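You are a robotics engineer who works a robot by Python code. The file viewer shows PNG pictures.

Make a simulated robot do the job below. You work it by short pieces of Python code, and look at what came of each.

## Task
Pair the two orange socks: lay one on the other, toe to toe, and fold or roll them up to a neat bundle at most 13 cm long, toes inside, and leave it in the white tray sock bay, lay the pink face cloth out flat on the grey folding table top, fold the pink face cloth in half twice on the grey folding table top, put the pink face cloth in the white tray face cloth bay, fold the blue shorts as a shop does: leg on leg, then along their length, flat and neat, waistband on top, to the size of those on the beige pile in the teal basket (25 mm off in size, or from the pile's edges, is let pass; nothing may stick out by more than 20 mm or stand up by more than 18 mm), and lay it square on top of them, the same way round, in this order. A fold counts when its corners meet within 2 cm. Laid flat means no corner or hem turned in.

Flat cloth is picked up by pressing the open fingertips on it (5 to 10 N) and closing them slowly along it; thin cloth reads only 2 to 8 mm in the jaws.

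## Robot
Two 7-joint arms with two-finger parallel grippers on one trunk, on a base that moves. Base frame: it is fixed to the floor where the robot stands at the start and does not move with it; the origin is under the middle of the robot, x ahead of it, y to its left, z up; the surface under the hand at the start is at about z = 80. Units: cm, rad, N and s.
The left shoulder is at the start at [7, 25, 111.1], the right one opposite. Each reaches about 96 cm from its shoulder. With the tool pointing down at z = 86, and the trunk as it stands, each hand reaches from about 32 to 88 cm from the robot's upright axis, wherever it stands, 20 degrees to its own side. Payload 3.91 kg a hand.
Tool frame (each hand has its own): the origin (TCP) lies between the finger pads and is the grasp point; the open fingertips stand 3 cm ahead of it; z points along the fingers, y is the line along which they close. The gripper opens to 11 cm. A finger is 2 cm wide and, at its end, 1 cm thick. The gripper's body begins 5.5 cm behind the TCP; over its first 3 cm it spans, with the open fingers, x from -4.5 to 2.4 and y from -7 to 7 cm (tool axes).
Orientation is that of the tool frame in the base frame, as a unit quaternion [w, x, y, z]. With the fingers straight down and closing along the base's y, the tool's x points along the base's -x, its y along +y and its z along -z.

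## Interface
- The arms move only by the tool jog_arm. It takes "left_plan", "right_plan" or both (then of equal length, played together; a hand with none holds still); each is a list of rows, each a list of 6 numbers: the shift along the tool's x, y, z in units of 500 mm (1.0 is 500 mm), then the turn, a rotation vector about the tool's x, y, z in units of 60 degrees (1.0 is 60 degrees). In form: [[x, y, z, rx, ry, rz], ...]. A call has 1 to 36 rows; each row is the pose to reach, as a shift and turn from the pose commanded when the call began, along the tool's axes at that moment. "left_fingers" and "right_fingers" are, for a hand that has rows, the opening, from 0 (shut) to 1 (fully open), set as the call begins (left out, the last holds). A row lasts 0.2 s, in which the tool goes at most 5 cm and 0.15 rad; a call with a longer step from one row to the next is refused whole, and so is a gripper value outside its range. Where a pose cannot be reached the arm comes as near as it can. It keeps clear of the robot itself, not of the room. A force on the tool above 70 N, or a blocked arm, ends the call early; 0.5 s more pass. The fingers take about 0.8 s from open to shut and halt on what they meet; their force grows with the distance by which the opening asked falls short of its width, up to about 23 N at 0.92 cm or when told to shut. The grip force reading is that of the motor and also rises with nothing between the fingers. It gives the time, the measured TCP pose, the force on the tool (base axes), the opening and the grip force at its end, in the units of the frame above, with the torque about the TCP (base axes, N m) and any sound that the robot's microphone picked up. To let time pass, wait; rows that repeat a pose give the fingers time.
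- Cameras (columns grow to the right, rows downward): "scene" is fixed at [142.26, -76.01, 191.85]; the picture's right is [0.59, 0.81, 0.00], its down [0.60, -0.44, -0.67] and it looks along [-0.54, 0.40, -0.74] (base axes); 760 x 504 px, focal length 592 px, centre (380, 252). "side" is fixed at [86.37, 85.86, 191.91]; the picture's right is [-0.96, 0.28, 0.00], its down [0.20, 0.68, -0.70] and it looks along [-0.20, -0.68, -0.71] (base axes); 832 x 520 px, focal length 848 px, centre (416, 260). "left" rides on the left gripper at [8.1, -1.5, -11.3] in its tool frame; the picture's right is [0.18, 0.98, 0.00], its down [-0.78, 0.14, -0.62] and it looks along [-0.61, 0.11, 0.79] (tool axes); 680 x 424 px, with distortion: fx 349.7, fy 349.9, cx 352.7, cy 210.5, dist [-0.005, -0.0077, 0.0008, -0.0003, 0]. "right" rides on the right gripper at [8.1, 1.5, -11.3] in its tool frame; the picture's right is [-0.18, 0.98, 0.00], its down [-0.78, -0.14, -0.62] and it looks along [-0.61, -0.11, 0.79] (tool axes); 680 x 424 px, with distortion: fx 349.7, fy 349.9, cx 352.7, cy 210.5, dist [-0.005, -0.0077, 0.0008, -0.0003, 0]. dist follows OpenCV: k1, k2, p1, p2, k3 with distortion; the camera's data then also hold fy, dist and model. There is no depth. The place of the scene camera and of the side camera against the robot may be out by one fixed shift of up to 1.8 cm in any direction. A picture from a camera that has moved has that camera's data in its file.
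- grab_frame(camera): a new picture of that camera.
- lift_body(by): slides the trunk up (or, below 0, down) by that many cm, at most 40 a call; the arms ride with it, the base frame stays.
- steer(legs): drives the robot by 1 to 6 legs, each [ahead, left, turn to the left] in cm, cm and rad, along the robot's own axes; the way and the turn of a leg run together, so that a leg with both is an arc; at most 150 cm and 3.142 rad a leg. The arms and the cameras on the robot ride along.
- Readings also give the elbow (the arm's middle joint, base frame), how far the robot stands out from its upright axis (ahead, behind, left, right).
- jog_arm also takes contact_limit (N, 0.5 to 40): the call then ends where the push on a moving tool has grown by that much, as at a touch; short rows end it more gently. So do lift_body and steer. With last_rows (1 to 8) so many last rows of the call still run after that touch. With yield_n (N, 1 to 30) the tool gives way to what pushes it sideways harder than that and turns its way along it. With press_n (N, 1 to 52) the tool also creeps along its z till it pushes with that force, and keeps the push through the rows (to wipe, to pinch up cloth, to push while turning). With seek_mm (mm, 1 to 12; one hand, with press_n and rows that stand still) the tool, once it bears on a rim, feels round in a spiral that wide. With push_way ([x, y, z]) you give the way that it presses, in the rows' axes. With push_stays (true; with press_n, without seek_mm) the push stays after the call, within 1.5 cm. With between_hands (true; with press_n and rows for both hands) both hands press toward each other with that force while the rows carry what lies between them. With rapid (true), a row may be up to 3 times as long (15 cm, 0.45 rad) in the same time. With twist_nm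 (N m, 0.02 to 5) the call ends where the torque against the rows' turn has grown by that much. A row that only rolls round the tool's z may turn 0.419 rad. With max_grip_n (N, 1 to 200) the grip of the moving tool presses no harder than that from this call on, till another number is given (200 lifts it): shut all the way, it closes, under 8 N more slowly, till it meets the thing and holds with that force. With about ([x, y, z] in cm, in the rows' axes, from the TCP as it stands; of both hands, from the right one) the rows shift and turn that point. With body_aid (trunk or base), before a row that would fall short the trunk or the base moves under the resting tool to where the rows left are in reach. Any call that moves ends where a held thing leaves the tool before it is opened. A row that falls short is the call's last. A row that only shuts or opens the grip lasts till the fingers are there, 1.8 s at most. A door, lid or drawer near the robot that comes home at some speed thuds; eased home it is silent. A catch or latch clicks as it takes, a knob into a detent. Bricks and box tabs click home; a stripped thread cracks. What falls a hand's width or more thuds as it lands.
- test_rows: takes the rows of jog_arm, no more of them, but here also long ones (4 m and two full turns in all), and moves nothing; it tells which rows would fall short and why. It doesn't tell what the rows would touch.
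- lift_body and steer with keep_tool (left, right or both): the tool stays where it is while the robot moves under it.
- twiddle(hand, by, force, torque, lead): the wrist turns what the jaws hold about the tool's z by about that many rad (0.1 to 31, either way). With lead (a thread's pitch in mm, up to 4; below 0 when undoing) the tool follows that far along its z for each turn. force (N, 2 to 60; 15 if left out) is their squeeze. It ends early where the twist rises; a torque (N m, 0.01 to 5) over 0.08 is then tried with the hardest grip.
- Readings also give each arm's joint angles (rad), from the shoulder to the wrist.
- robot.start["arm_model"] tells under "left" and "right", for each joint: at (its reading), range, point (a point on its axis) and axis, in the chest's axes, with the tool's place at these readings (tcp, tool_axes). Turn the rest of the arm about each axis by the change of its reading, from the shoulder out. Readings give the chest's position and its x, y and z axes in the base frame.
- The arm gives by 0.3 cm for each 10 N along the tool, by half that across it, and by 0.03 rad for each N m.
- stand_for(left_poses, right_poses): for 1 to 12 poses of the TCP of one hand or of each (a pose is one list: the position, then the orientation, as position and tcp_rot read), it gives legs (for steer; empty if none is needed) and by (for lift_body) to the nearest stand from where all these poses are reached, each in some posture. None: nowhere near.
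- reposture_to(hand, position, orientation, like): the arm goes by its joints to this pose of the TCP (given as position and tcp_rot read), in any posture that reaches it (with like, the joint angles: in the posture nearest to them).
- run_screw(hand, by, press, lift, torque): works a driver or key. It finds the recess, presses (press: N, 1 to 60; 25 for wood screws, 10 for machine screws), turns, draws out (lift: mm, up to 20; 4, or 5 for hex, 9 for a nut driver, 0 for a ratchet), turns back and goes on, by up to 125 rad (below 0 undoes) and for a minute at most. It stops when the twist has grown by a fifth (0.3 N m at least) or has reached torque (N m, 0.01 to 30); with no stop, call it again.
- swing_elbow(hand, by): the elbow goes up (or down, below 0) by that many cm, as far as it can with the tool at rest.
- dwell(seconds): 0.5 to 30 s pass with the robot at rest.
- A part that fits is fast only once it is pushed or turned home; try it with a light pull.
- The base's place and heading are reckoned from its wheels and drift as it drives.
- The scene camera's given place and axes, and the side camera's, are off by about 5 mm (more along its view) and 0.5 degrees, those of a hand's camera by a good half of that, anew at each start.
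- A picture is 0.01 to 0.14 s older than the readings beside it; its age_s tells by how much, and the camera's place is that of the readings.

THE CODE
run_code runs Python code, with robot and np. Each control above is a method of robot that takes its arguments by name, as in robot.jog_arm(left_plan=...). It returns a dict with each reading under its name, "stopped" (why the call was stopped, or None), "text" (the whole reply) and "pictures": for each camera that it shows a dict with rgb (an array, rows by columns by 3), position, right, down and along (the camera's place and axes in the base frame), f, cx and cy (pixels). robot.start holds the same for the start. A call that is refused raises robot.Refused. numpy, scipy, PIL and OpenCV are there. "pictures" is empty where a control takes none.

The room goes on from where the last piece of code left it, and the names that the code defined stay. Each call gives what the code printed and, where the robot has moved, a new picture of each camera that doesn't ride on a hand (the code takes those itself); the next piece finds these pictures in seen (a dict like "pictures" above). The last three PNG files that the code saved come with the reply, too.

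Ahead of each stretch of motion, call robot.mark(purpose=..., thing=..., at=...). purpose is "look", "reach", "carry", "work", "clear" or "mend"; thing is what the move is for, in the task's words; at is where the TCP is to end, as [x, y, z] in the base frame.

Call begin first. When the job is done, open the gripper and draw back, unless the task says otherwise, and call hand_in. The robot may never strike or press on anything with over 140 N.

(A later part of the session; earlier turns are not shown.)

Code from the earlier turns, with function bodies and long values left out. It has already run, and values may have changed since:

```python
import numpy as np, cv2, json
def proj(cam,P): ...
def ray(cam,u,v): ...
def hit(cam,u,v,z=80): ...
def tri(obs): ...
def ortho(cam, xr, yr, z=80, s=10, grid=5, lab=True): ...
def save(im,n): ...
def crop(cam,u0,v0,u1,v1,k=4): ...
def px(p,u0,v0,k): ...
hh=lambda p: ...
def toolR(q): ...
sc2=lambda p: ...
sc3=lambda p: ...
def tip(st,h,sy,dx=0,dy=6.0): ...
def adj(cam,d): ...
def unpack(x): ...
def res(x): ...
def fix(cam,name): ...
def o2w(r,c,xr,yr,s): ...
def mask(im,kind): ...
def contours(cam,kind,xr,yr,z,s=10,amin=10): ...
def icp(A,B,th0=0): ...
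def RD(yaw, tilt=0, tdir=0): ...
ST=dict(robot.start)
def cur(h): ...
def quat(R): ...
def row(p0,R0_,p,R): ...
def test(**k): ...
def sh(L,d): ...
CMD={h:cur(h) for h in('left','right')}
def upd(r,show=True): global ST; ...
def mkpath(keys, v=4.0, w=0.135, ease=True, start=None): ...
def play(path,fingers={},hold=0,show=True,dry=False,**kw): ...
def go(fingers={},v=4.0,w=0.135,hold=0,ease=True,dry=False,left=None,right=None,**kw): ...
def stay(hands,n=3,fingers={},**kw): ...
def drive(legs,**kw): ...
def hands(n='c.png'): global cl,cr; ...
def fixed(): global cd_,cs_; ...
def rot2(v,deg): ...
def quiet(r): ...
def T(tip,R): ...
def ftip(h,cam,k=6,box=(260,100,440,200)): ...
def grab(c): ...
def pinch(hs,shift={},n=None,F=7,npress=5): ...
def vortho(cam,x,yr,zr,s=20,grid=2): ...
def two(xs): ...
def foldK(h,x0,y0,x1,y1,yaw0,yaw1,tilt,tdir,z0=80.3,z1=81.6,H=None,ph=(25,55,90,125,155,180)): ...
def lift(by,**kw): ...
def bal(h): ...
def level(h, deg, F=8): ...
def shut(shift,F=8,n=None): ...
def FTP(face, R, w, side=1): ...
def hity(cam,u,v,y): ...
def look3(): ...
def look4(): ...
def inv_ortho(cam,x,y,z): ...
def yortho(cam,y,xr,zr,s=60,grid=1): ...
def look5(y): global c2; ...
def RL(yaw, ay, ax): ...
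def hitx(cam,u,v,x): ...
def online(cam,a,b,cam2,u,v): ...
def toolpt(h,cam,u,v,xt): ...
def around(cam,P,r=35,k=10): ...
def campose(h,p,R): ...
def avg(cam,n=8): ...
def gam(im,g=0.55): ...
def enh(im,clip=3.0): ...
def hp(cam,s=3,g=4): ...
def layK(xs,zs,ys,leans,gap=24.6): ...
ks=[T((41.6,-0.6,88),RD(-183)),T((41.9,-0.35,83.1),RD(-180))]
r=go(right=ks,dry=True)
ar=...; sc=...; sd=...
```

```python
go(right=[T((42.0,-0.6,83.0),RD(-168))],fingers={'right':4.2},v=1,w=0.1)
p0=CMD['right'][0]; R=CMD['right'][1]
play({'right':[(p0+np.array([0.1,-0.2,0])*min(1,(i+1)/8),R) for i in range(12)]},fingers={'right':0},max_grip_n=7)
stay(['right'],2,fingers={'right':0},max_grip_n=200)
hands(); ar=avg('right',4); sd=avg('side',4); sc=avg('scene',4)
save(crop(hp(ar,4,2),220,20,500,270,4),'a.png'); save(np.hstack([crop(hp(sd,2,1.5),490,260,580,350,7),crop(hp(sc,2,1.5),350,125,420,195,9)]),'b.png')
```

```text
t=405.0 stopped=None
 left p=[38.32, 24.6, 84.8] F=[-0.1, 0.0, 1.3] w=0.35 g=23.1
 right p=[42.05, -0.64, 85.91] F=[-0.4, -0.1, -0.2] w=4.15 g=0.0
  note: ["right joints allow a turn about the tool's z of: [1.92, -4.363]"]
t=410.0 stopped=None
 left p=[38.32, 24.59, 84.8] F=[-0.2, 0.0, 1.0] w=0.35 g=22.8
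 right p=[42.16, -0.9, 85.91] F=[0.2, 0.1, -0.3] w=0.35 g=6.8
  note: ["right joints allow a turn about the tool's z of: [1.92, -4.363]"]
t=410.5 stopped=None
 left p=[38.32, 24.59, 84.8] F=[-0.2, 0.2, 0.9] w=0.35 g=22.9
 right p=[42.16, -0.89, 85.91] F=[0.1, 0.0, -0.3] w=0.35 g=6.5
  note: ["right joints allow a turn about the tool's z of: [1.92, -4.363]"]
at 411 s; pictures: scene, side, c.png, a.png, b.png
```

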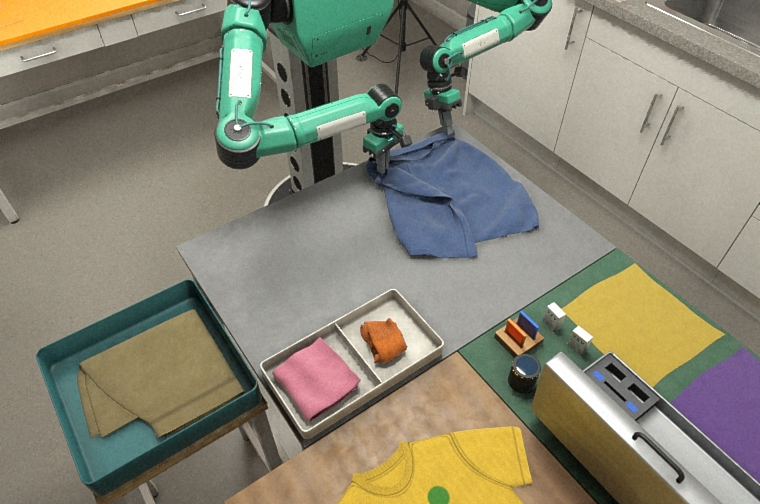

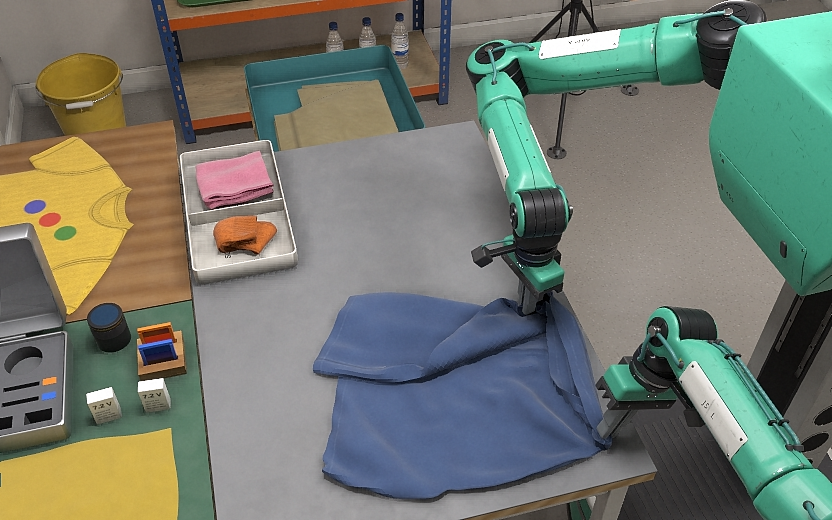

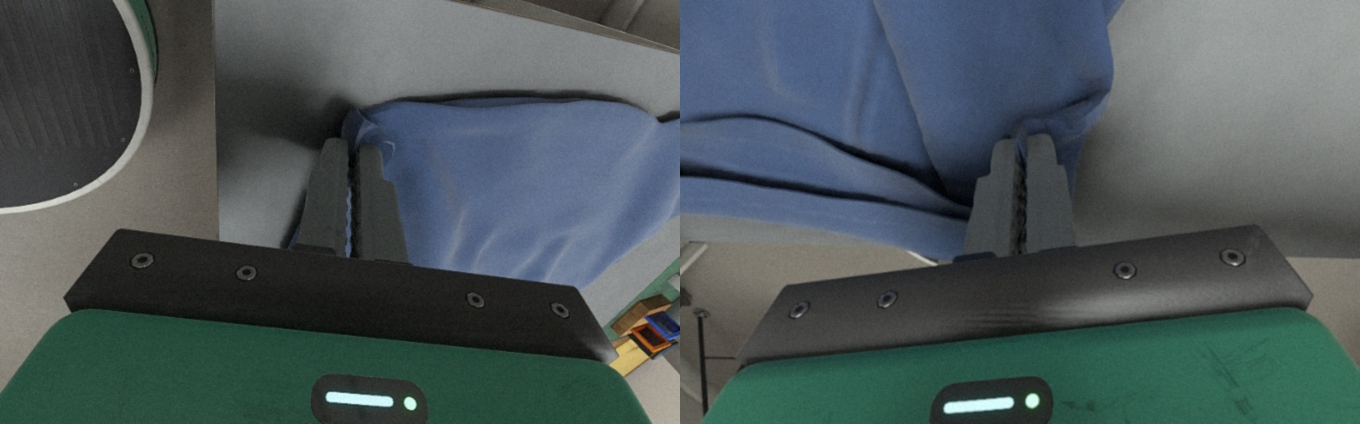

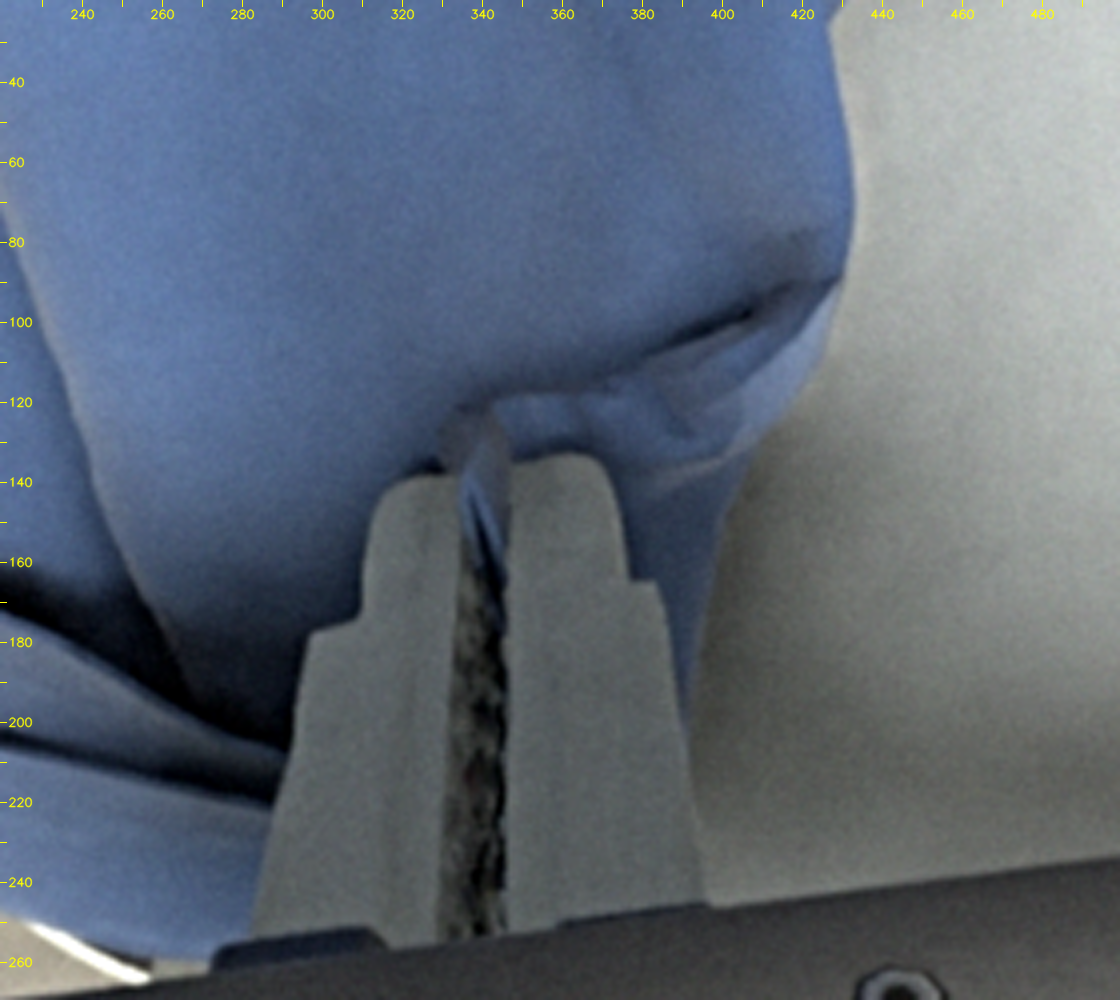

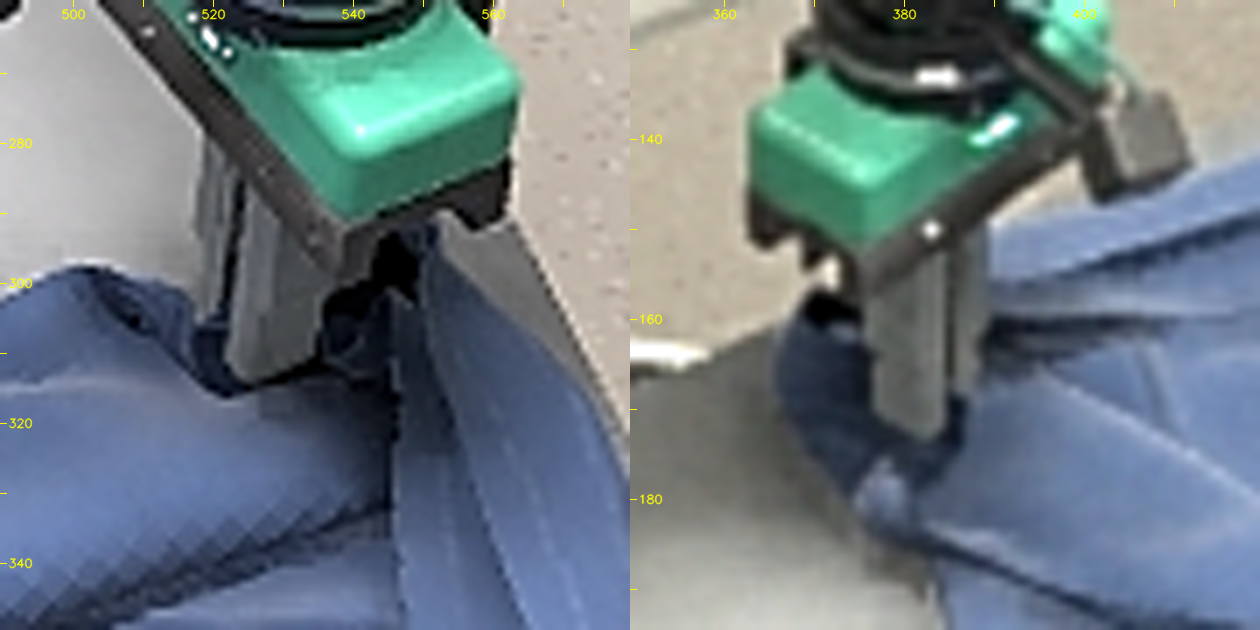

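```python
robot.mark(purpose='work',thing='blue shorts',at=[41,-9,132])
L=[T((39.5,24.4,85),RD(-90,15,0)),T((41,23.5,95),RD(-90,8,0)),T((42,22,112),RD(-90,4,0)),T((41,20.5,129),RD(-90,4,0))]
Rk=[T((42.5,-2.5,87),RD(-195)),T((42,-5.5,96),RD(-240)),T((42,-8,112),RD(-266)),T((41,-10,129),RD(-268))]
r=go(left=L,right=Rk,dry=True)
stay(['right'],1,fingers={'right':0},max_grip_n=200)
```

```text
20 rows: every row is in reach
t=410.8 stopped=None
 left p=[38.32, 24.59, 84.8] F=[0.0, 0.2, 1.1] w=0.35 g=23.5
 right p=[42.16, -0.89, 85.91] F=[0.2, 0.1, -0.1] w=0.35 g=6.5
  note: ["right joints allow a turn about the tool's z of: [1.92, -4.363]"]
at 411 s; pictures: scene, side
```

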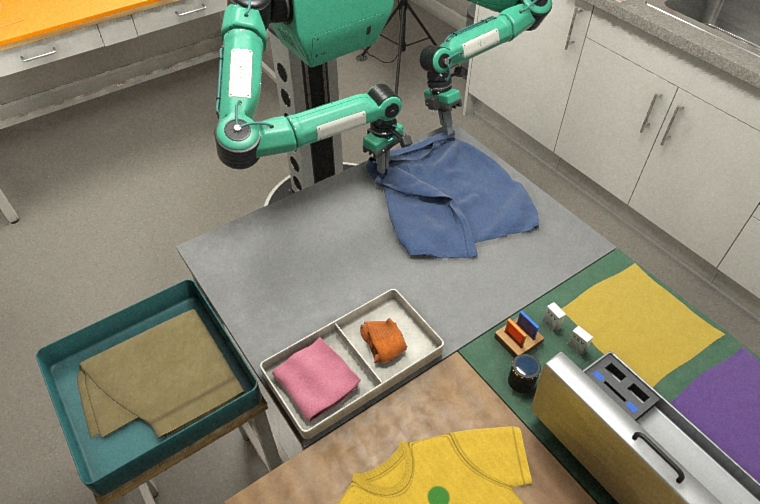

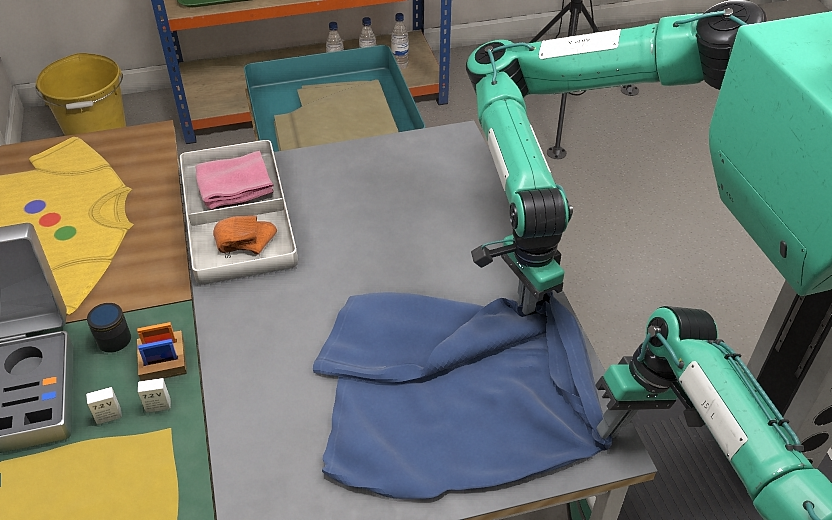

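```python
go(left=L[:2],right=Rk[:2],v=3,max_grip_n=200,ease=False)
if ST['right_grip_width']>0.12 and abs(ST['left_wrist_force'][1])<5:
    go(left=L[2:],right=Rk[2:],v=3.5,hold=2)
hands(); sc=grab('scene'); sd=grab('side')
save(gam(crop(sc,300,0,520,230,4),0.55),'a.png'); save(gam(crop(sd,480,60,800,500,2),0.55),'b.png')
```

```text
t=413.4 stopped=None
 left p=[40.54, 23.5, 97.88] F=[0.6, -0.7, -0.3] w=0.35 g=23.5
 right p=[42.0, -5.61, 98.95] F=[-0.1, 0.1, -0.9] w=0.35 g=6.8
  note: ["left joints allow a turn about the tool's z of: [2.967, -3.142]", "right joints allow a turn about the tool's z of: [0.524, -5.411]"]
t=417.5 stopped=None
 left p=[40.81, 20.59, 131.9] F=[0.2, -0.2, -1.0] w=0.33 g=23.3
 right p=[41.0, -10.0, 131.89] F=[0.1, 0.6, -1.6] w=0.35 g=6.8
  note: ["left joints allow a turn about the tool's z of: [2.793, -3.665]", "right joints allow a turn about the tool's z of: [0.698, -5.76]"]
at 419 s; pictures: scene, side, c.png, a.png, b.png
```

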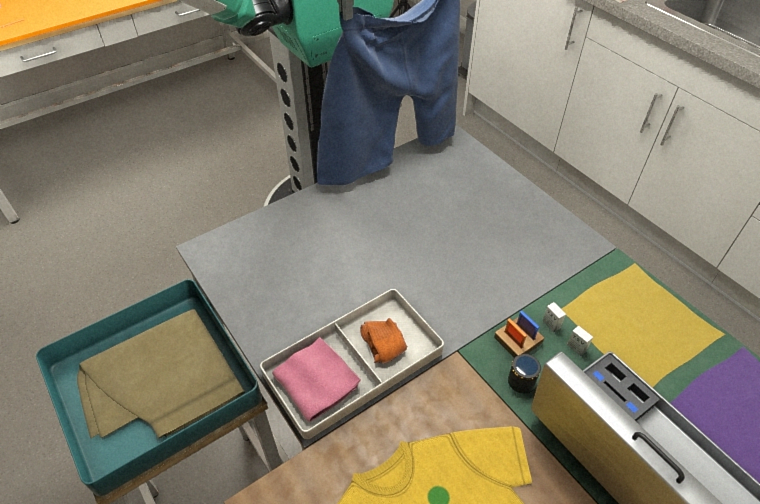

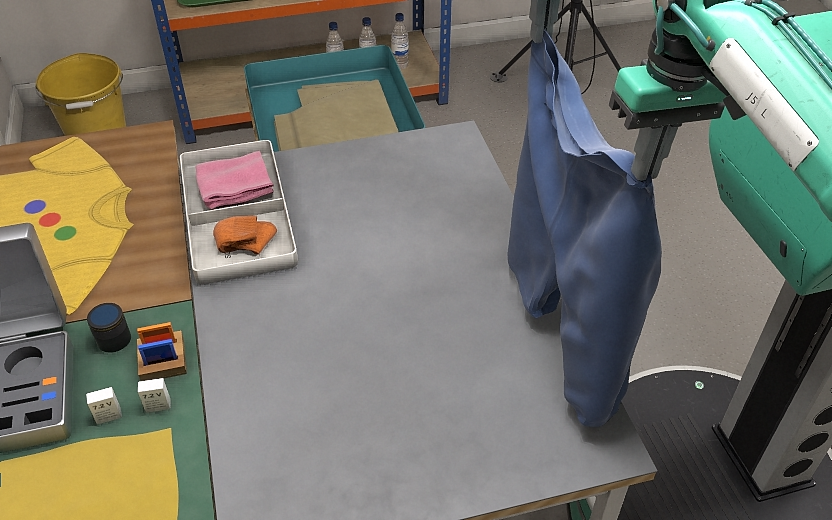

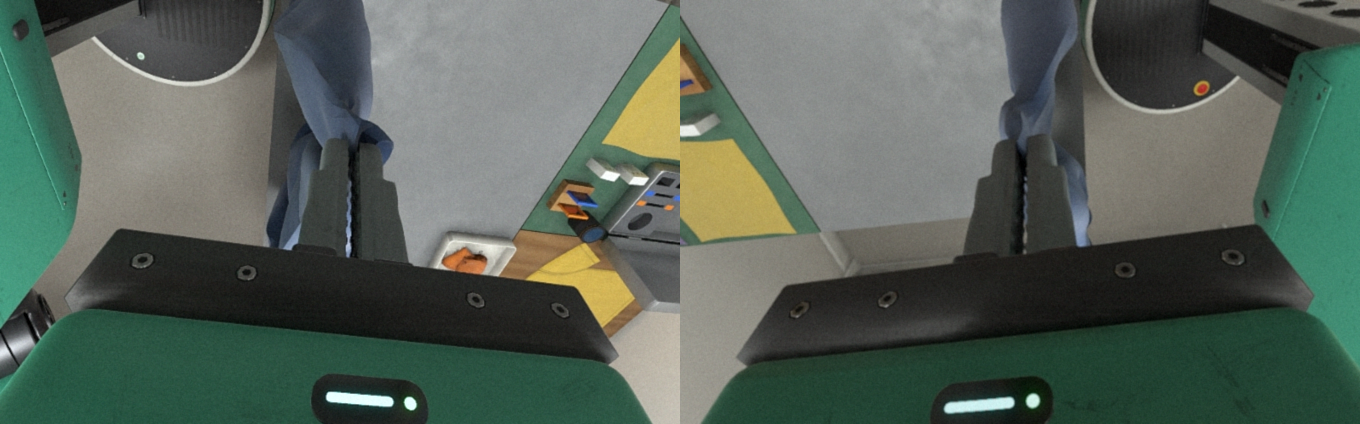

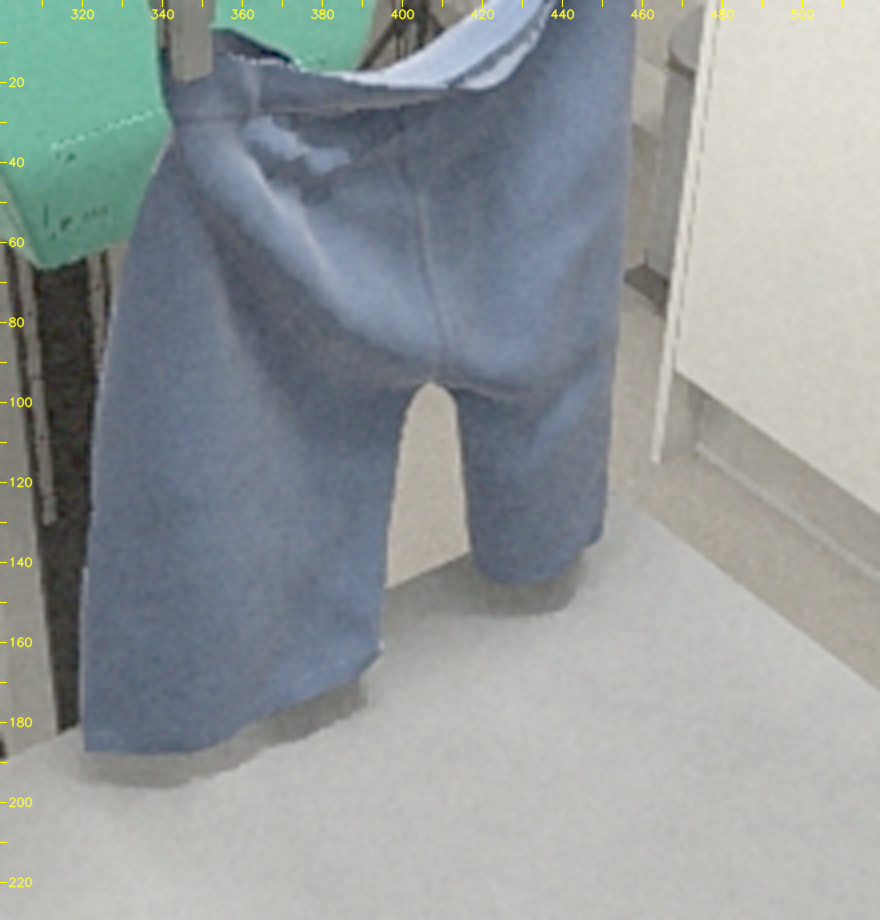

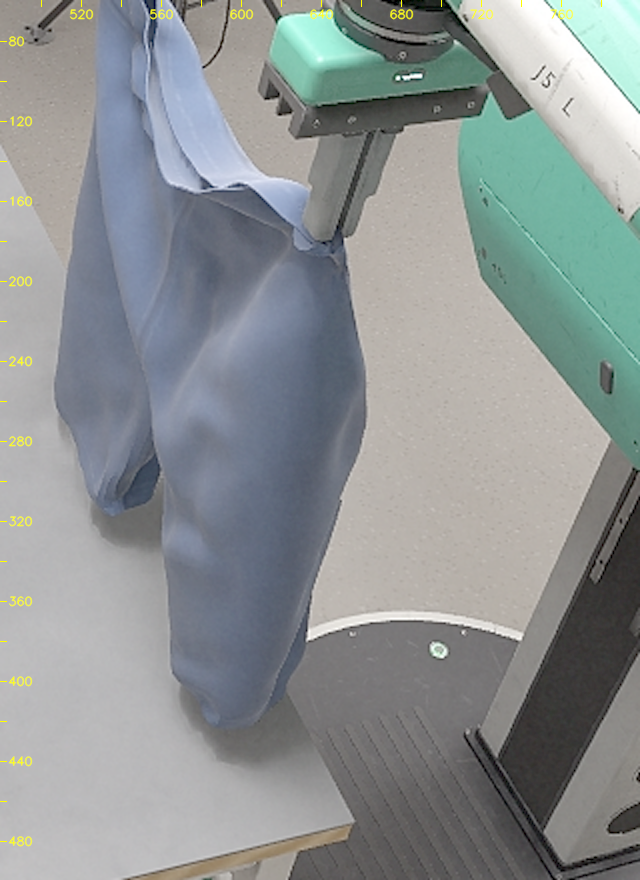

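```python
p,R=CMD['right']
r=play({'right':[(p+np.array([0,-0.35*(i+1),0.1*(i+1)]),R) for i in range(12)]},contact_limit=1.6)
print(cur('left')[0]-cur('right')[0])
hands(); sc=grab('scene'); sd=grab('side')
save(gam(crop(sc,300,0,520,230,4),0.55),'a.png'); save(gam(crop(sd,480,0,800,440,2),0.55),'b.png')
```

```text
t=425.2 stopped=stopped in row 12 (right hand): the force on the tool changed by as much as was asked; the commanded pose now lies on the row's line, as far along as the tool got
 left p=[40.83, 20.58, 131.89] F=[0.0, -1.1, -0.7] w=0.33 g=22.8
 right p=[40.98, -13.56, 132.92] F=[0.1, 1.0, -1.5] w=0.35 g=6.7
  note: ["right joints allow a turn about the tool's z of: [0.698, -5.76]", "stopped in row 12 (right hand): the force on the tool changed by as much as was asked; the commanded pose now lies on the row's line, as far along as the tool got"]
[-0.15 34.14 -1.03]
at 426 s; pictures: scene, side, c.png, a.png, b.png
```

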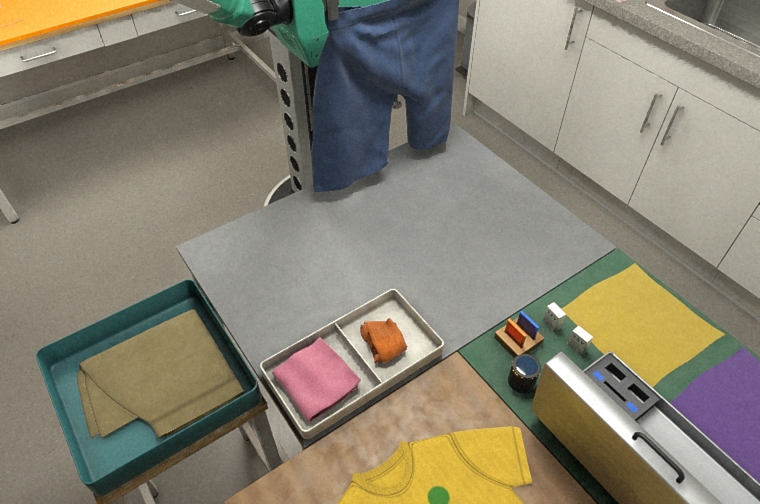

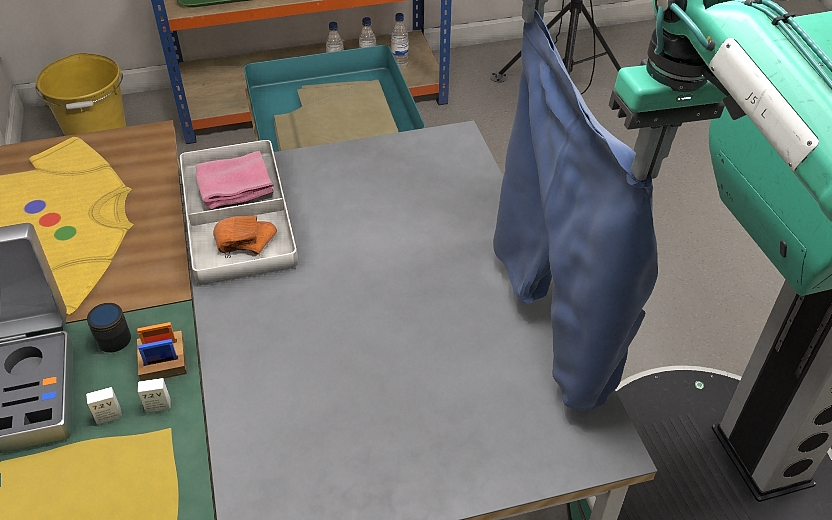

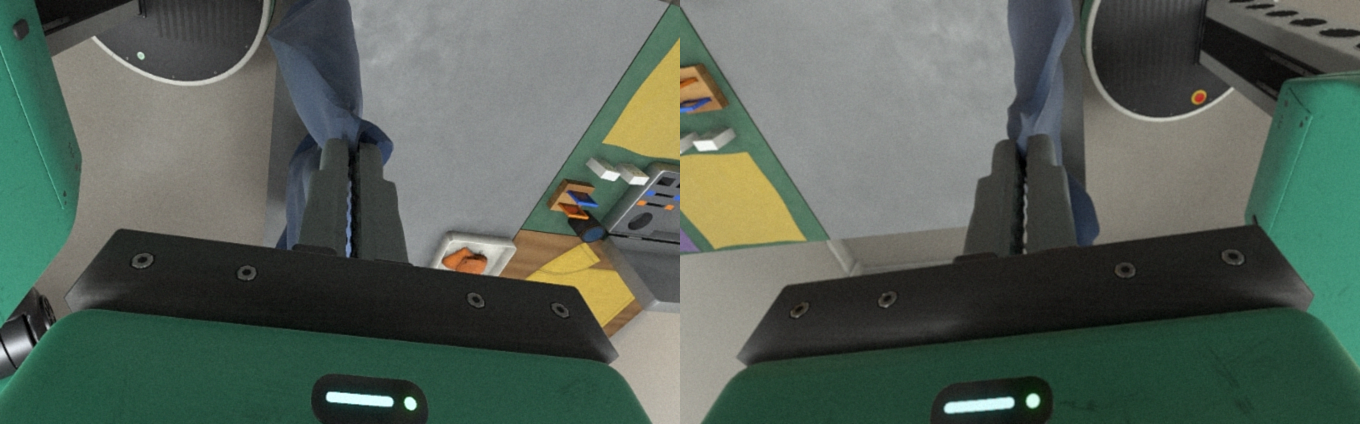

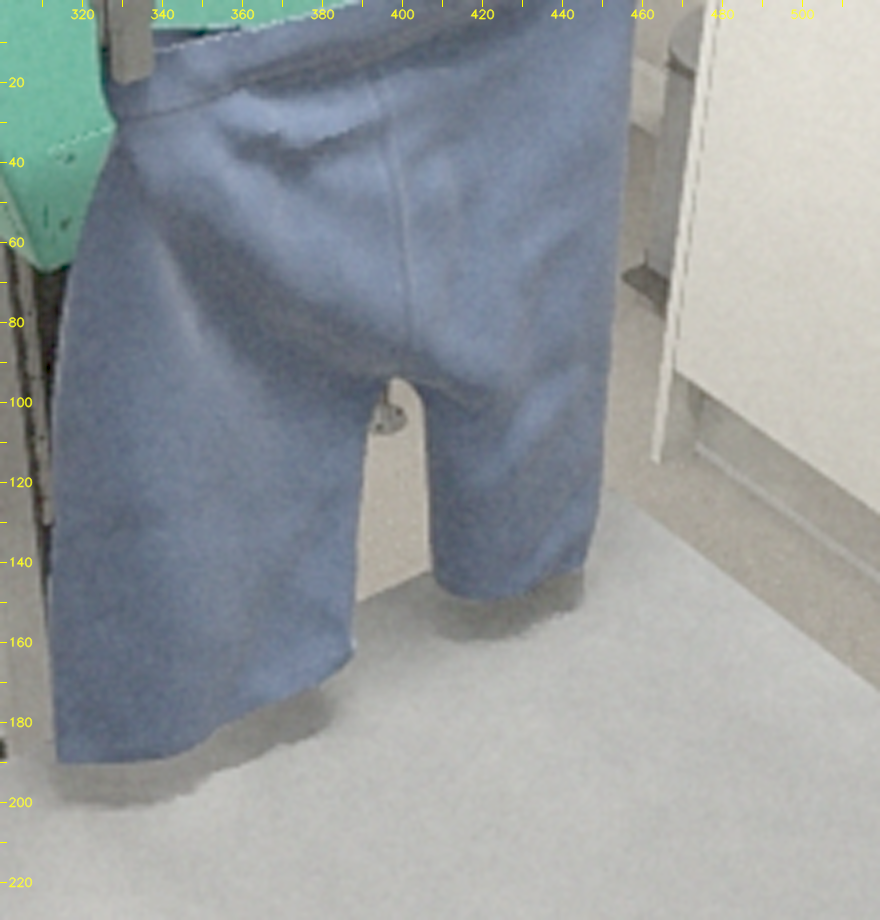

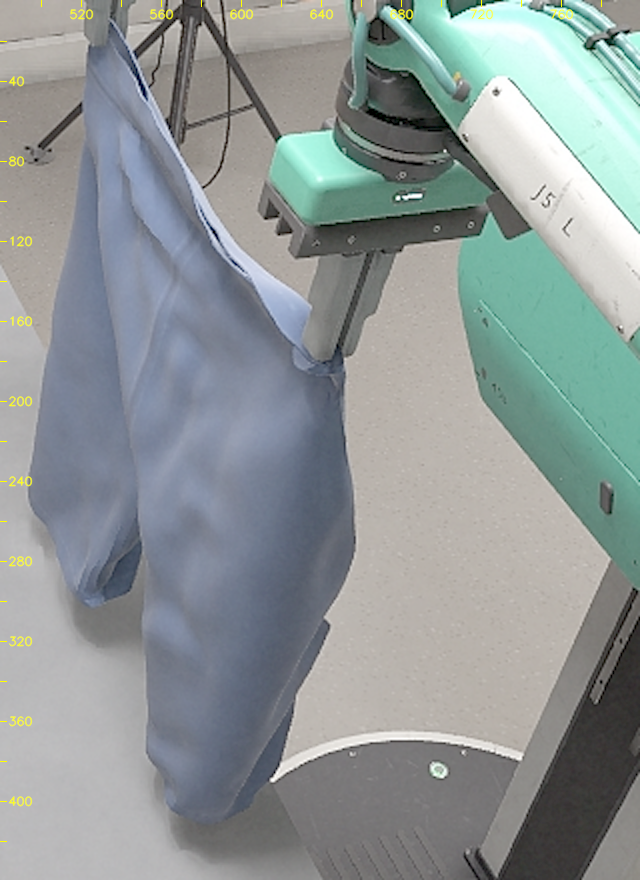

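```python
def layF(xs,zs,ys,leans,gap=33.9):
    L=[T((x,y+gap,z),RD(-90,l,180)) for x,z,y,l in zip(xs,zs,ys,leans)]
    R=[T((x,y,z+0.8),RD(-268,l,180)) for x,z,y,l in zip(xs,zs,ys,leans)]
    return L,R
robot.mark(purpose='work',thing='blue shorts',at=[83,-16,85])
L,Rk=layF([37.8,47,62],[127,119.5,105],[-15.5,-15.8,-16],[0,4,8])
r=go(left=L,right=Rk,dry=True)
if 'every row' in r['text']:
    go(left=L,right=Rk,v=2.6)
    drive([[11,-8,0]],keep_tool='both')
    L,Rk=layF([74,83],[93.5,83.6],[-16,-16],[12,15])
    go(left=L,right=Rk,dry=True)
```

```text
11 rows: every row is in reach
t=430.5 stopped=None
 left p=[62.4, 17.85, 107.84] F=[0.1, -1.2, -0.2] w=0.33 g=22.4
 right p=[62.46, -16.14, 108.8] F=[0.0, 1.0, -1.2] w=0.35 g=6.4
  note: ["left joints allow a turn about the tool's z of: [2.269, -4.014]", "right joints allow a turn about the tool's z of: [0.873, -5.236]"]
t=434.1 stopped=None
 left p=[62.5, 17.99, 107.88] F=[0.0, -1.0, -0.1] w=0.33 g=23.1
 right p=[62.48, -15.99, 108.9] F=[0.1, 0.4, -0.6] w=0.35 g=6.6
[8.54, 1.57, -0.009] [9.03, 1.29, 118.51]
10 rows: every row is in reach
at 434 s; pictures: scene, side
```

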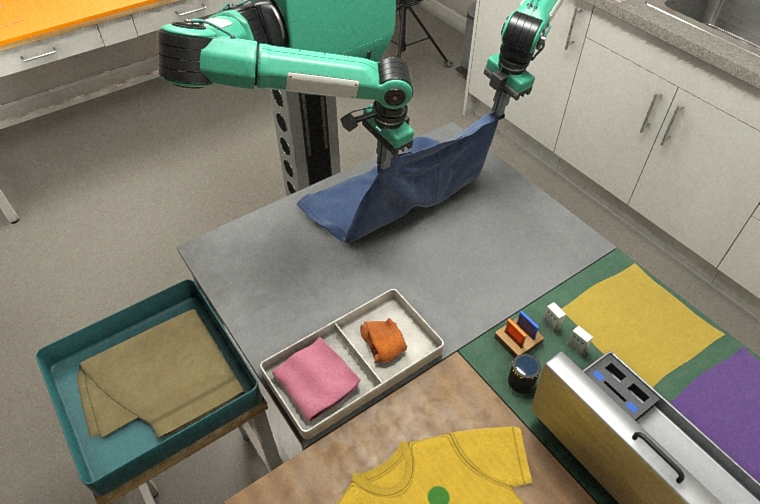

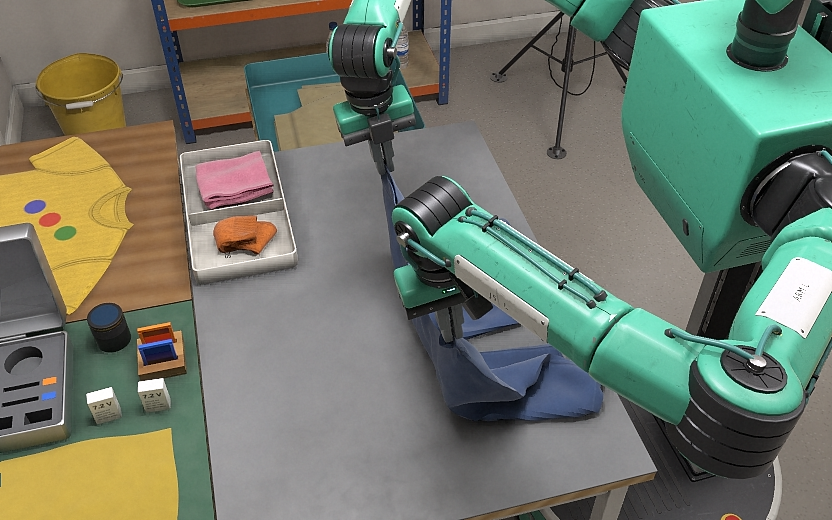

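```python
go(left=L,right=Rk,v=2.6)
hands(); sc=avg('scene',4); sd=avg('side',4)
o1=ortho(hp(sd,3,2),(30,90),(-35,35),80.6,13,5); o2=ortho(hp(sc,3,2),(30,90),(-35,35),80.6,13,5)
save(o1,'a.png'); save(o2,'b.png')
```

```text
t=438.4 stopped=None
 left p=[83.88, 17.88, 86.5] F=[-0.3, -1.3, 0.1] w=0.3 g=22.9
 right p=[83.93, -16.09, 87.29] F=[-0.5, 2.0, -0.2] w=0.35 g=6.1
  note: ["left joints allow a turn about the tool's z of: [1.745, -4.189]", "right joints allow a turn about the tool's z of: [1.047, -4.887]"]
at 439 s; pictures: scene, side, c.png, a.png, b.png
```

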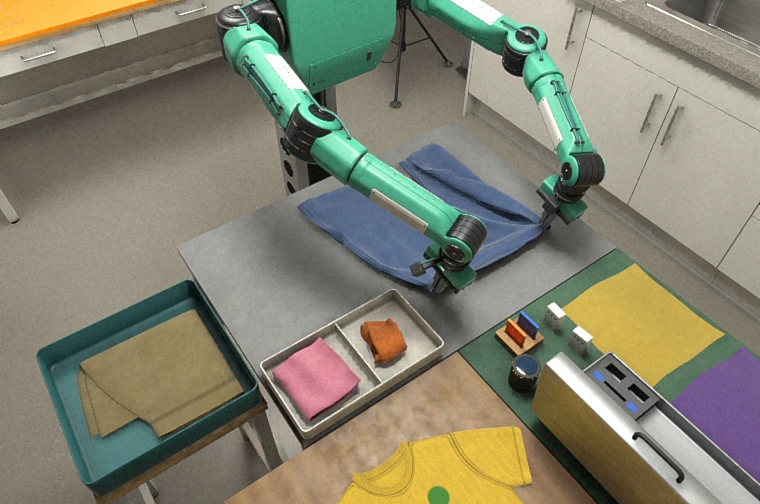

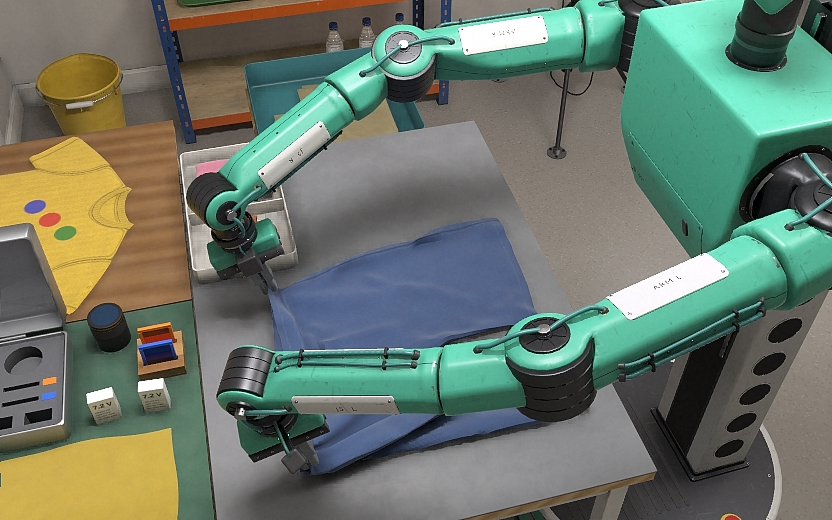

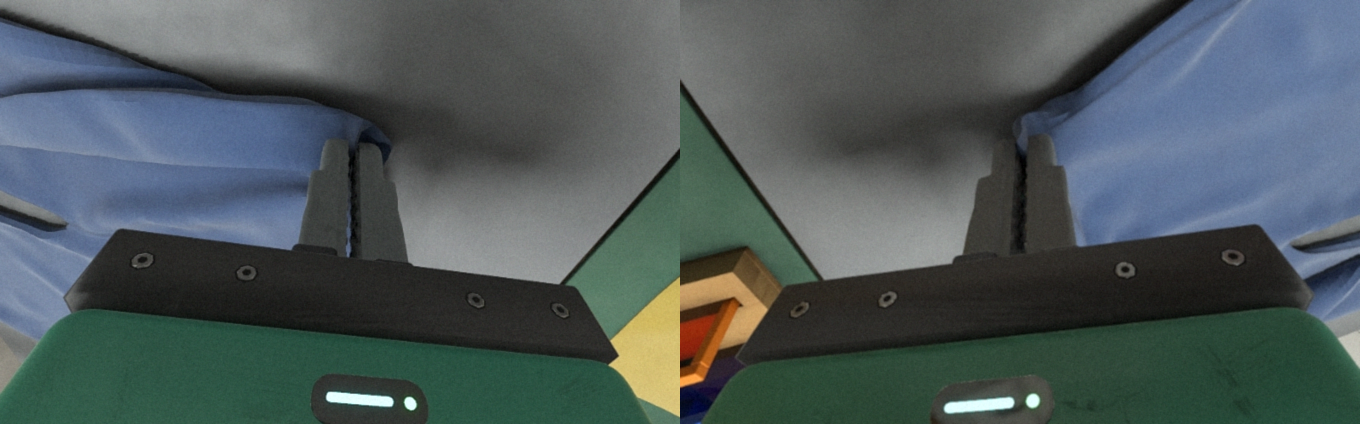

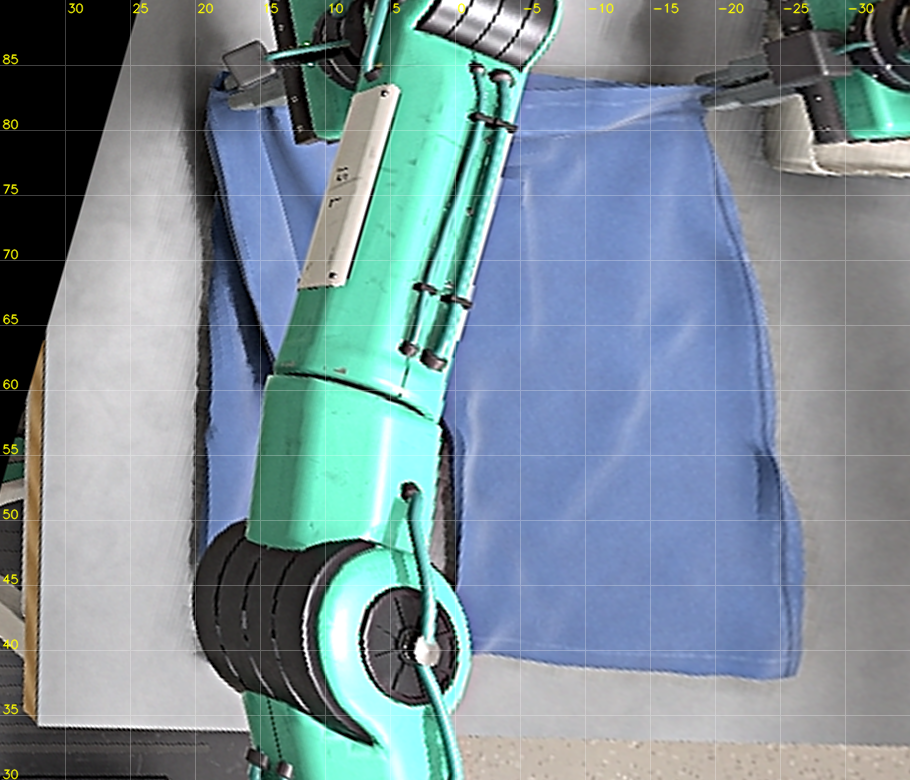

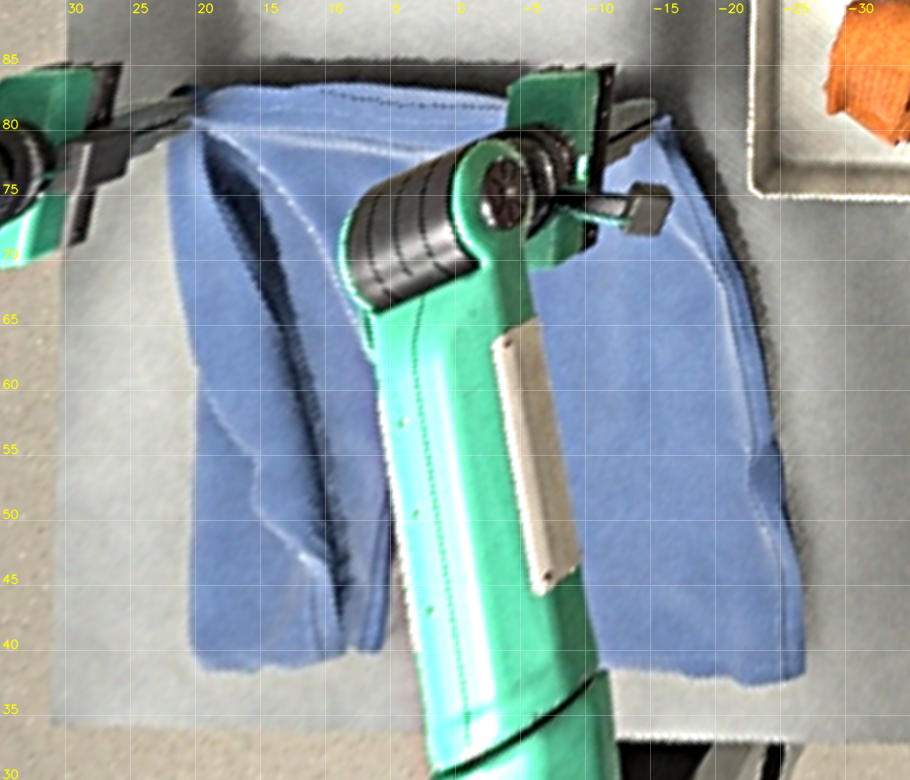

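```python
robot.mark(purpose='work',thing='blue shorts',at=[85.3,-16,84])
L=[T((83.3,17.8,81.6),RD(-90,15,180))]; Rk=[T((84.0,-16.0,81.5),RD(-268,26,180))]
r=go(left=L,right=Rk,dry=True)
ks=[T((84.8,-16.0,81.7),RD(-268,26,180)),T((86.6,-16,84),RD(-268,18,180)),T((84,-17,93),RD(-255,0,180))]
r2=go(right=Rk+ks,dry=True)
```

```text
3 rows: right hand would fall short: row 2, 3 (row 2: the arm is stretched; short by 0.9 cm and 0.052 rad; no clear posture reaches the last pose from here; it does with the base 10.0 cm ahead and 0.0 to the left; it does with the tool turned by [0.017, -0.524, 0.0] rad about the base axes; with body_aid the robot looks for a place from which the rows are in reach)
8 rows: right hand would fall short: row 2, 3, 4 (row 2: the arm is stretched; short by 1.4 cm and 0.087 rad; another posture of the arm reaches the last pose; with body_aid the robot looks for a place from which the rows are in reach)
at 439 s; pictures: scene, side
```

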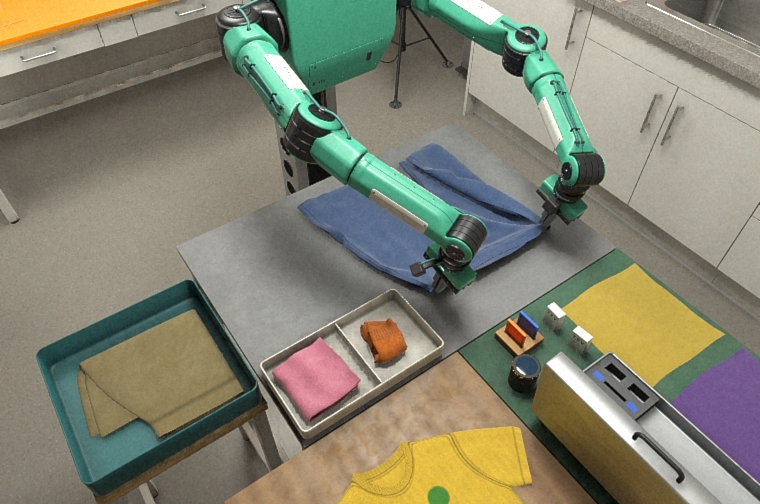

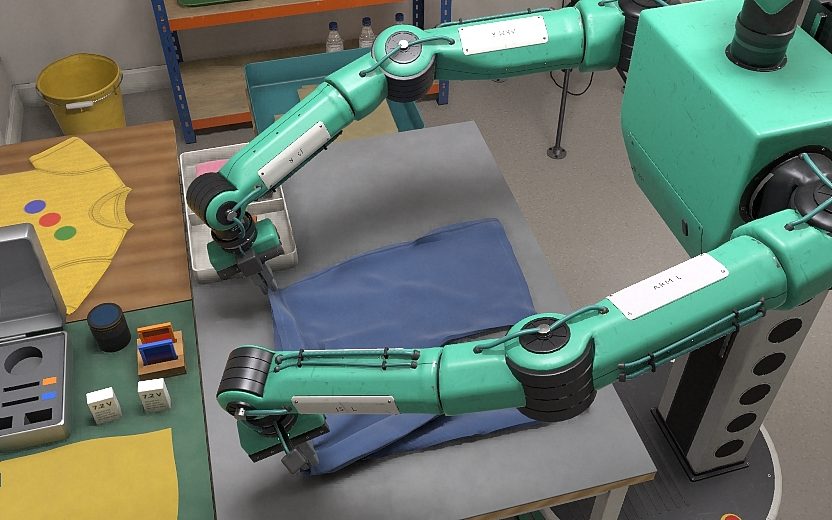

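```python
L=[T((83.3,17.8,81.8),RD(-90,15,180))]; Rk=[T((83.9,-16.0,81.5),RD(-268,14,180))]
go(left=L,right=Rk,v=1.5)
robot.mark(purpose='reach',thing='blue shorts',at=[45,8,93])
ks=[T((84.8,-16.0,82.0),RD(-268,12,180)),T((86.2,-16,85),RD(-268,5,180)),T((78,-13,92),RD(-250,0,180)),T((58,0,93),RD(-205)),T((45,7.5,90),RD(-180))]
r=go(right=ks,dry=True)
if 'every row' in r['text']:
    go(right=ks[:2],fingers={'right':3.4},v=1.5,ease=False)
    go(right=ks[2:],v=4.5)
hands(); ar=avg('right',4); sc=avg('scene',4); sd=avg('side',4)
save(crop(hp(ar,4,2),180,0,520,270,3),'a.png'); save(np.hstack([ortho(hp(sd,3,2),(30,90),(-32,28),80.6,11,5),ortho(hp(sc,3,2),(30,90),(-32,28),80.6,11,5)]),'b.png')
```

```text
t=440.6 stopped=None
 left p=[84.17, 17.7, 84.63] F=[0.2, -0.8, 0.2] w=0.3 g=23.2
 right p=[84.84, -16.07, 84.39] F=[0.0, 1.2, 1.2] w=0.35 g=6.4
  note: ["left joints allow a turn about the tool's z of: [1.745, -4.189]", "right joints allow a turn about the tool's z of: [1.222, -4.887]"]
16 rows: every row is in reach
t=441.9 stopped=None
 left p=[84.18, 17.71, 84.67] F=[0.0, -0.2, 0.1] w=0.3 g=23.1
 right p=[86.63, -16.11, 87.94] F=[-0.1, -0.4, -0.4] w=3.35 g=0.1
  note: ["right joints allow a turn about the tool's z of: [1.047, -4.887]"]
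t=445.7 stopped=None
 left p=[84.14, 17.75, 84.68] F=[0.3, -0.6, 0.3] w=0.3 g=23.1
 right p=[45.17, 7.5, 92.96] F=[0.1, -0.3, -0.2] w=3.35 g=0.0
  note: ["right joints allow a turn about the tool's z of: [1.047, -4.887]"]
at 446 s; pictures: scene, side, c.png, a.png, b.png
```

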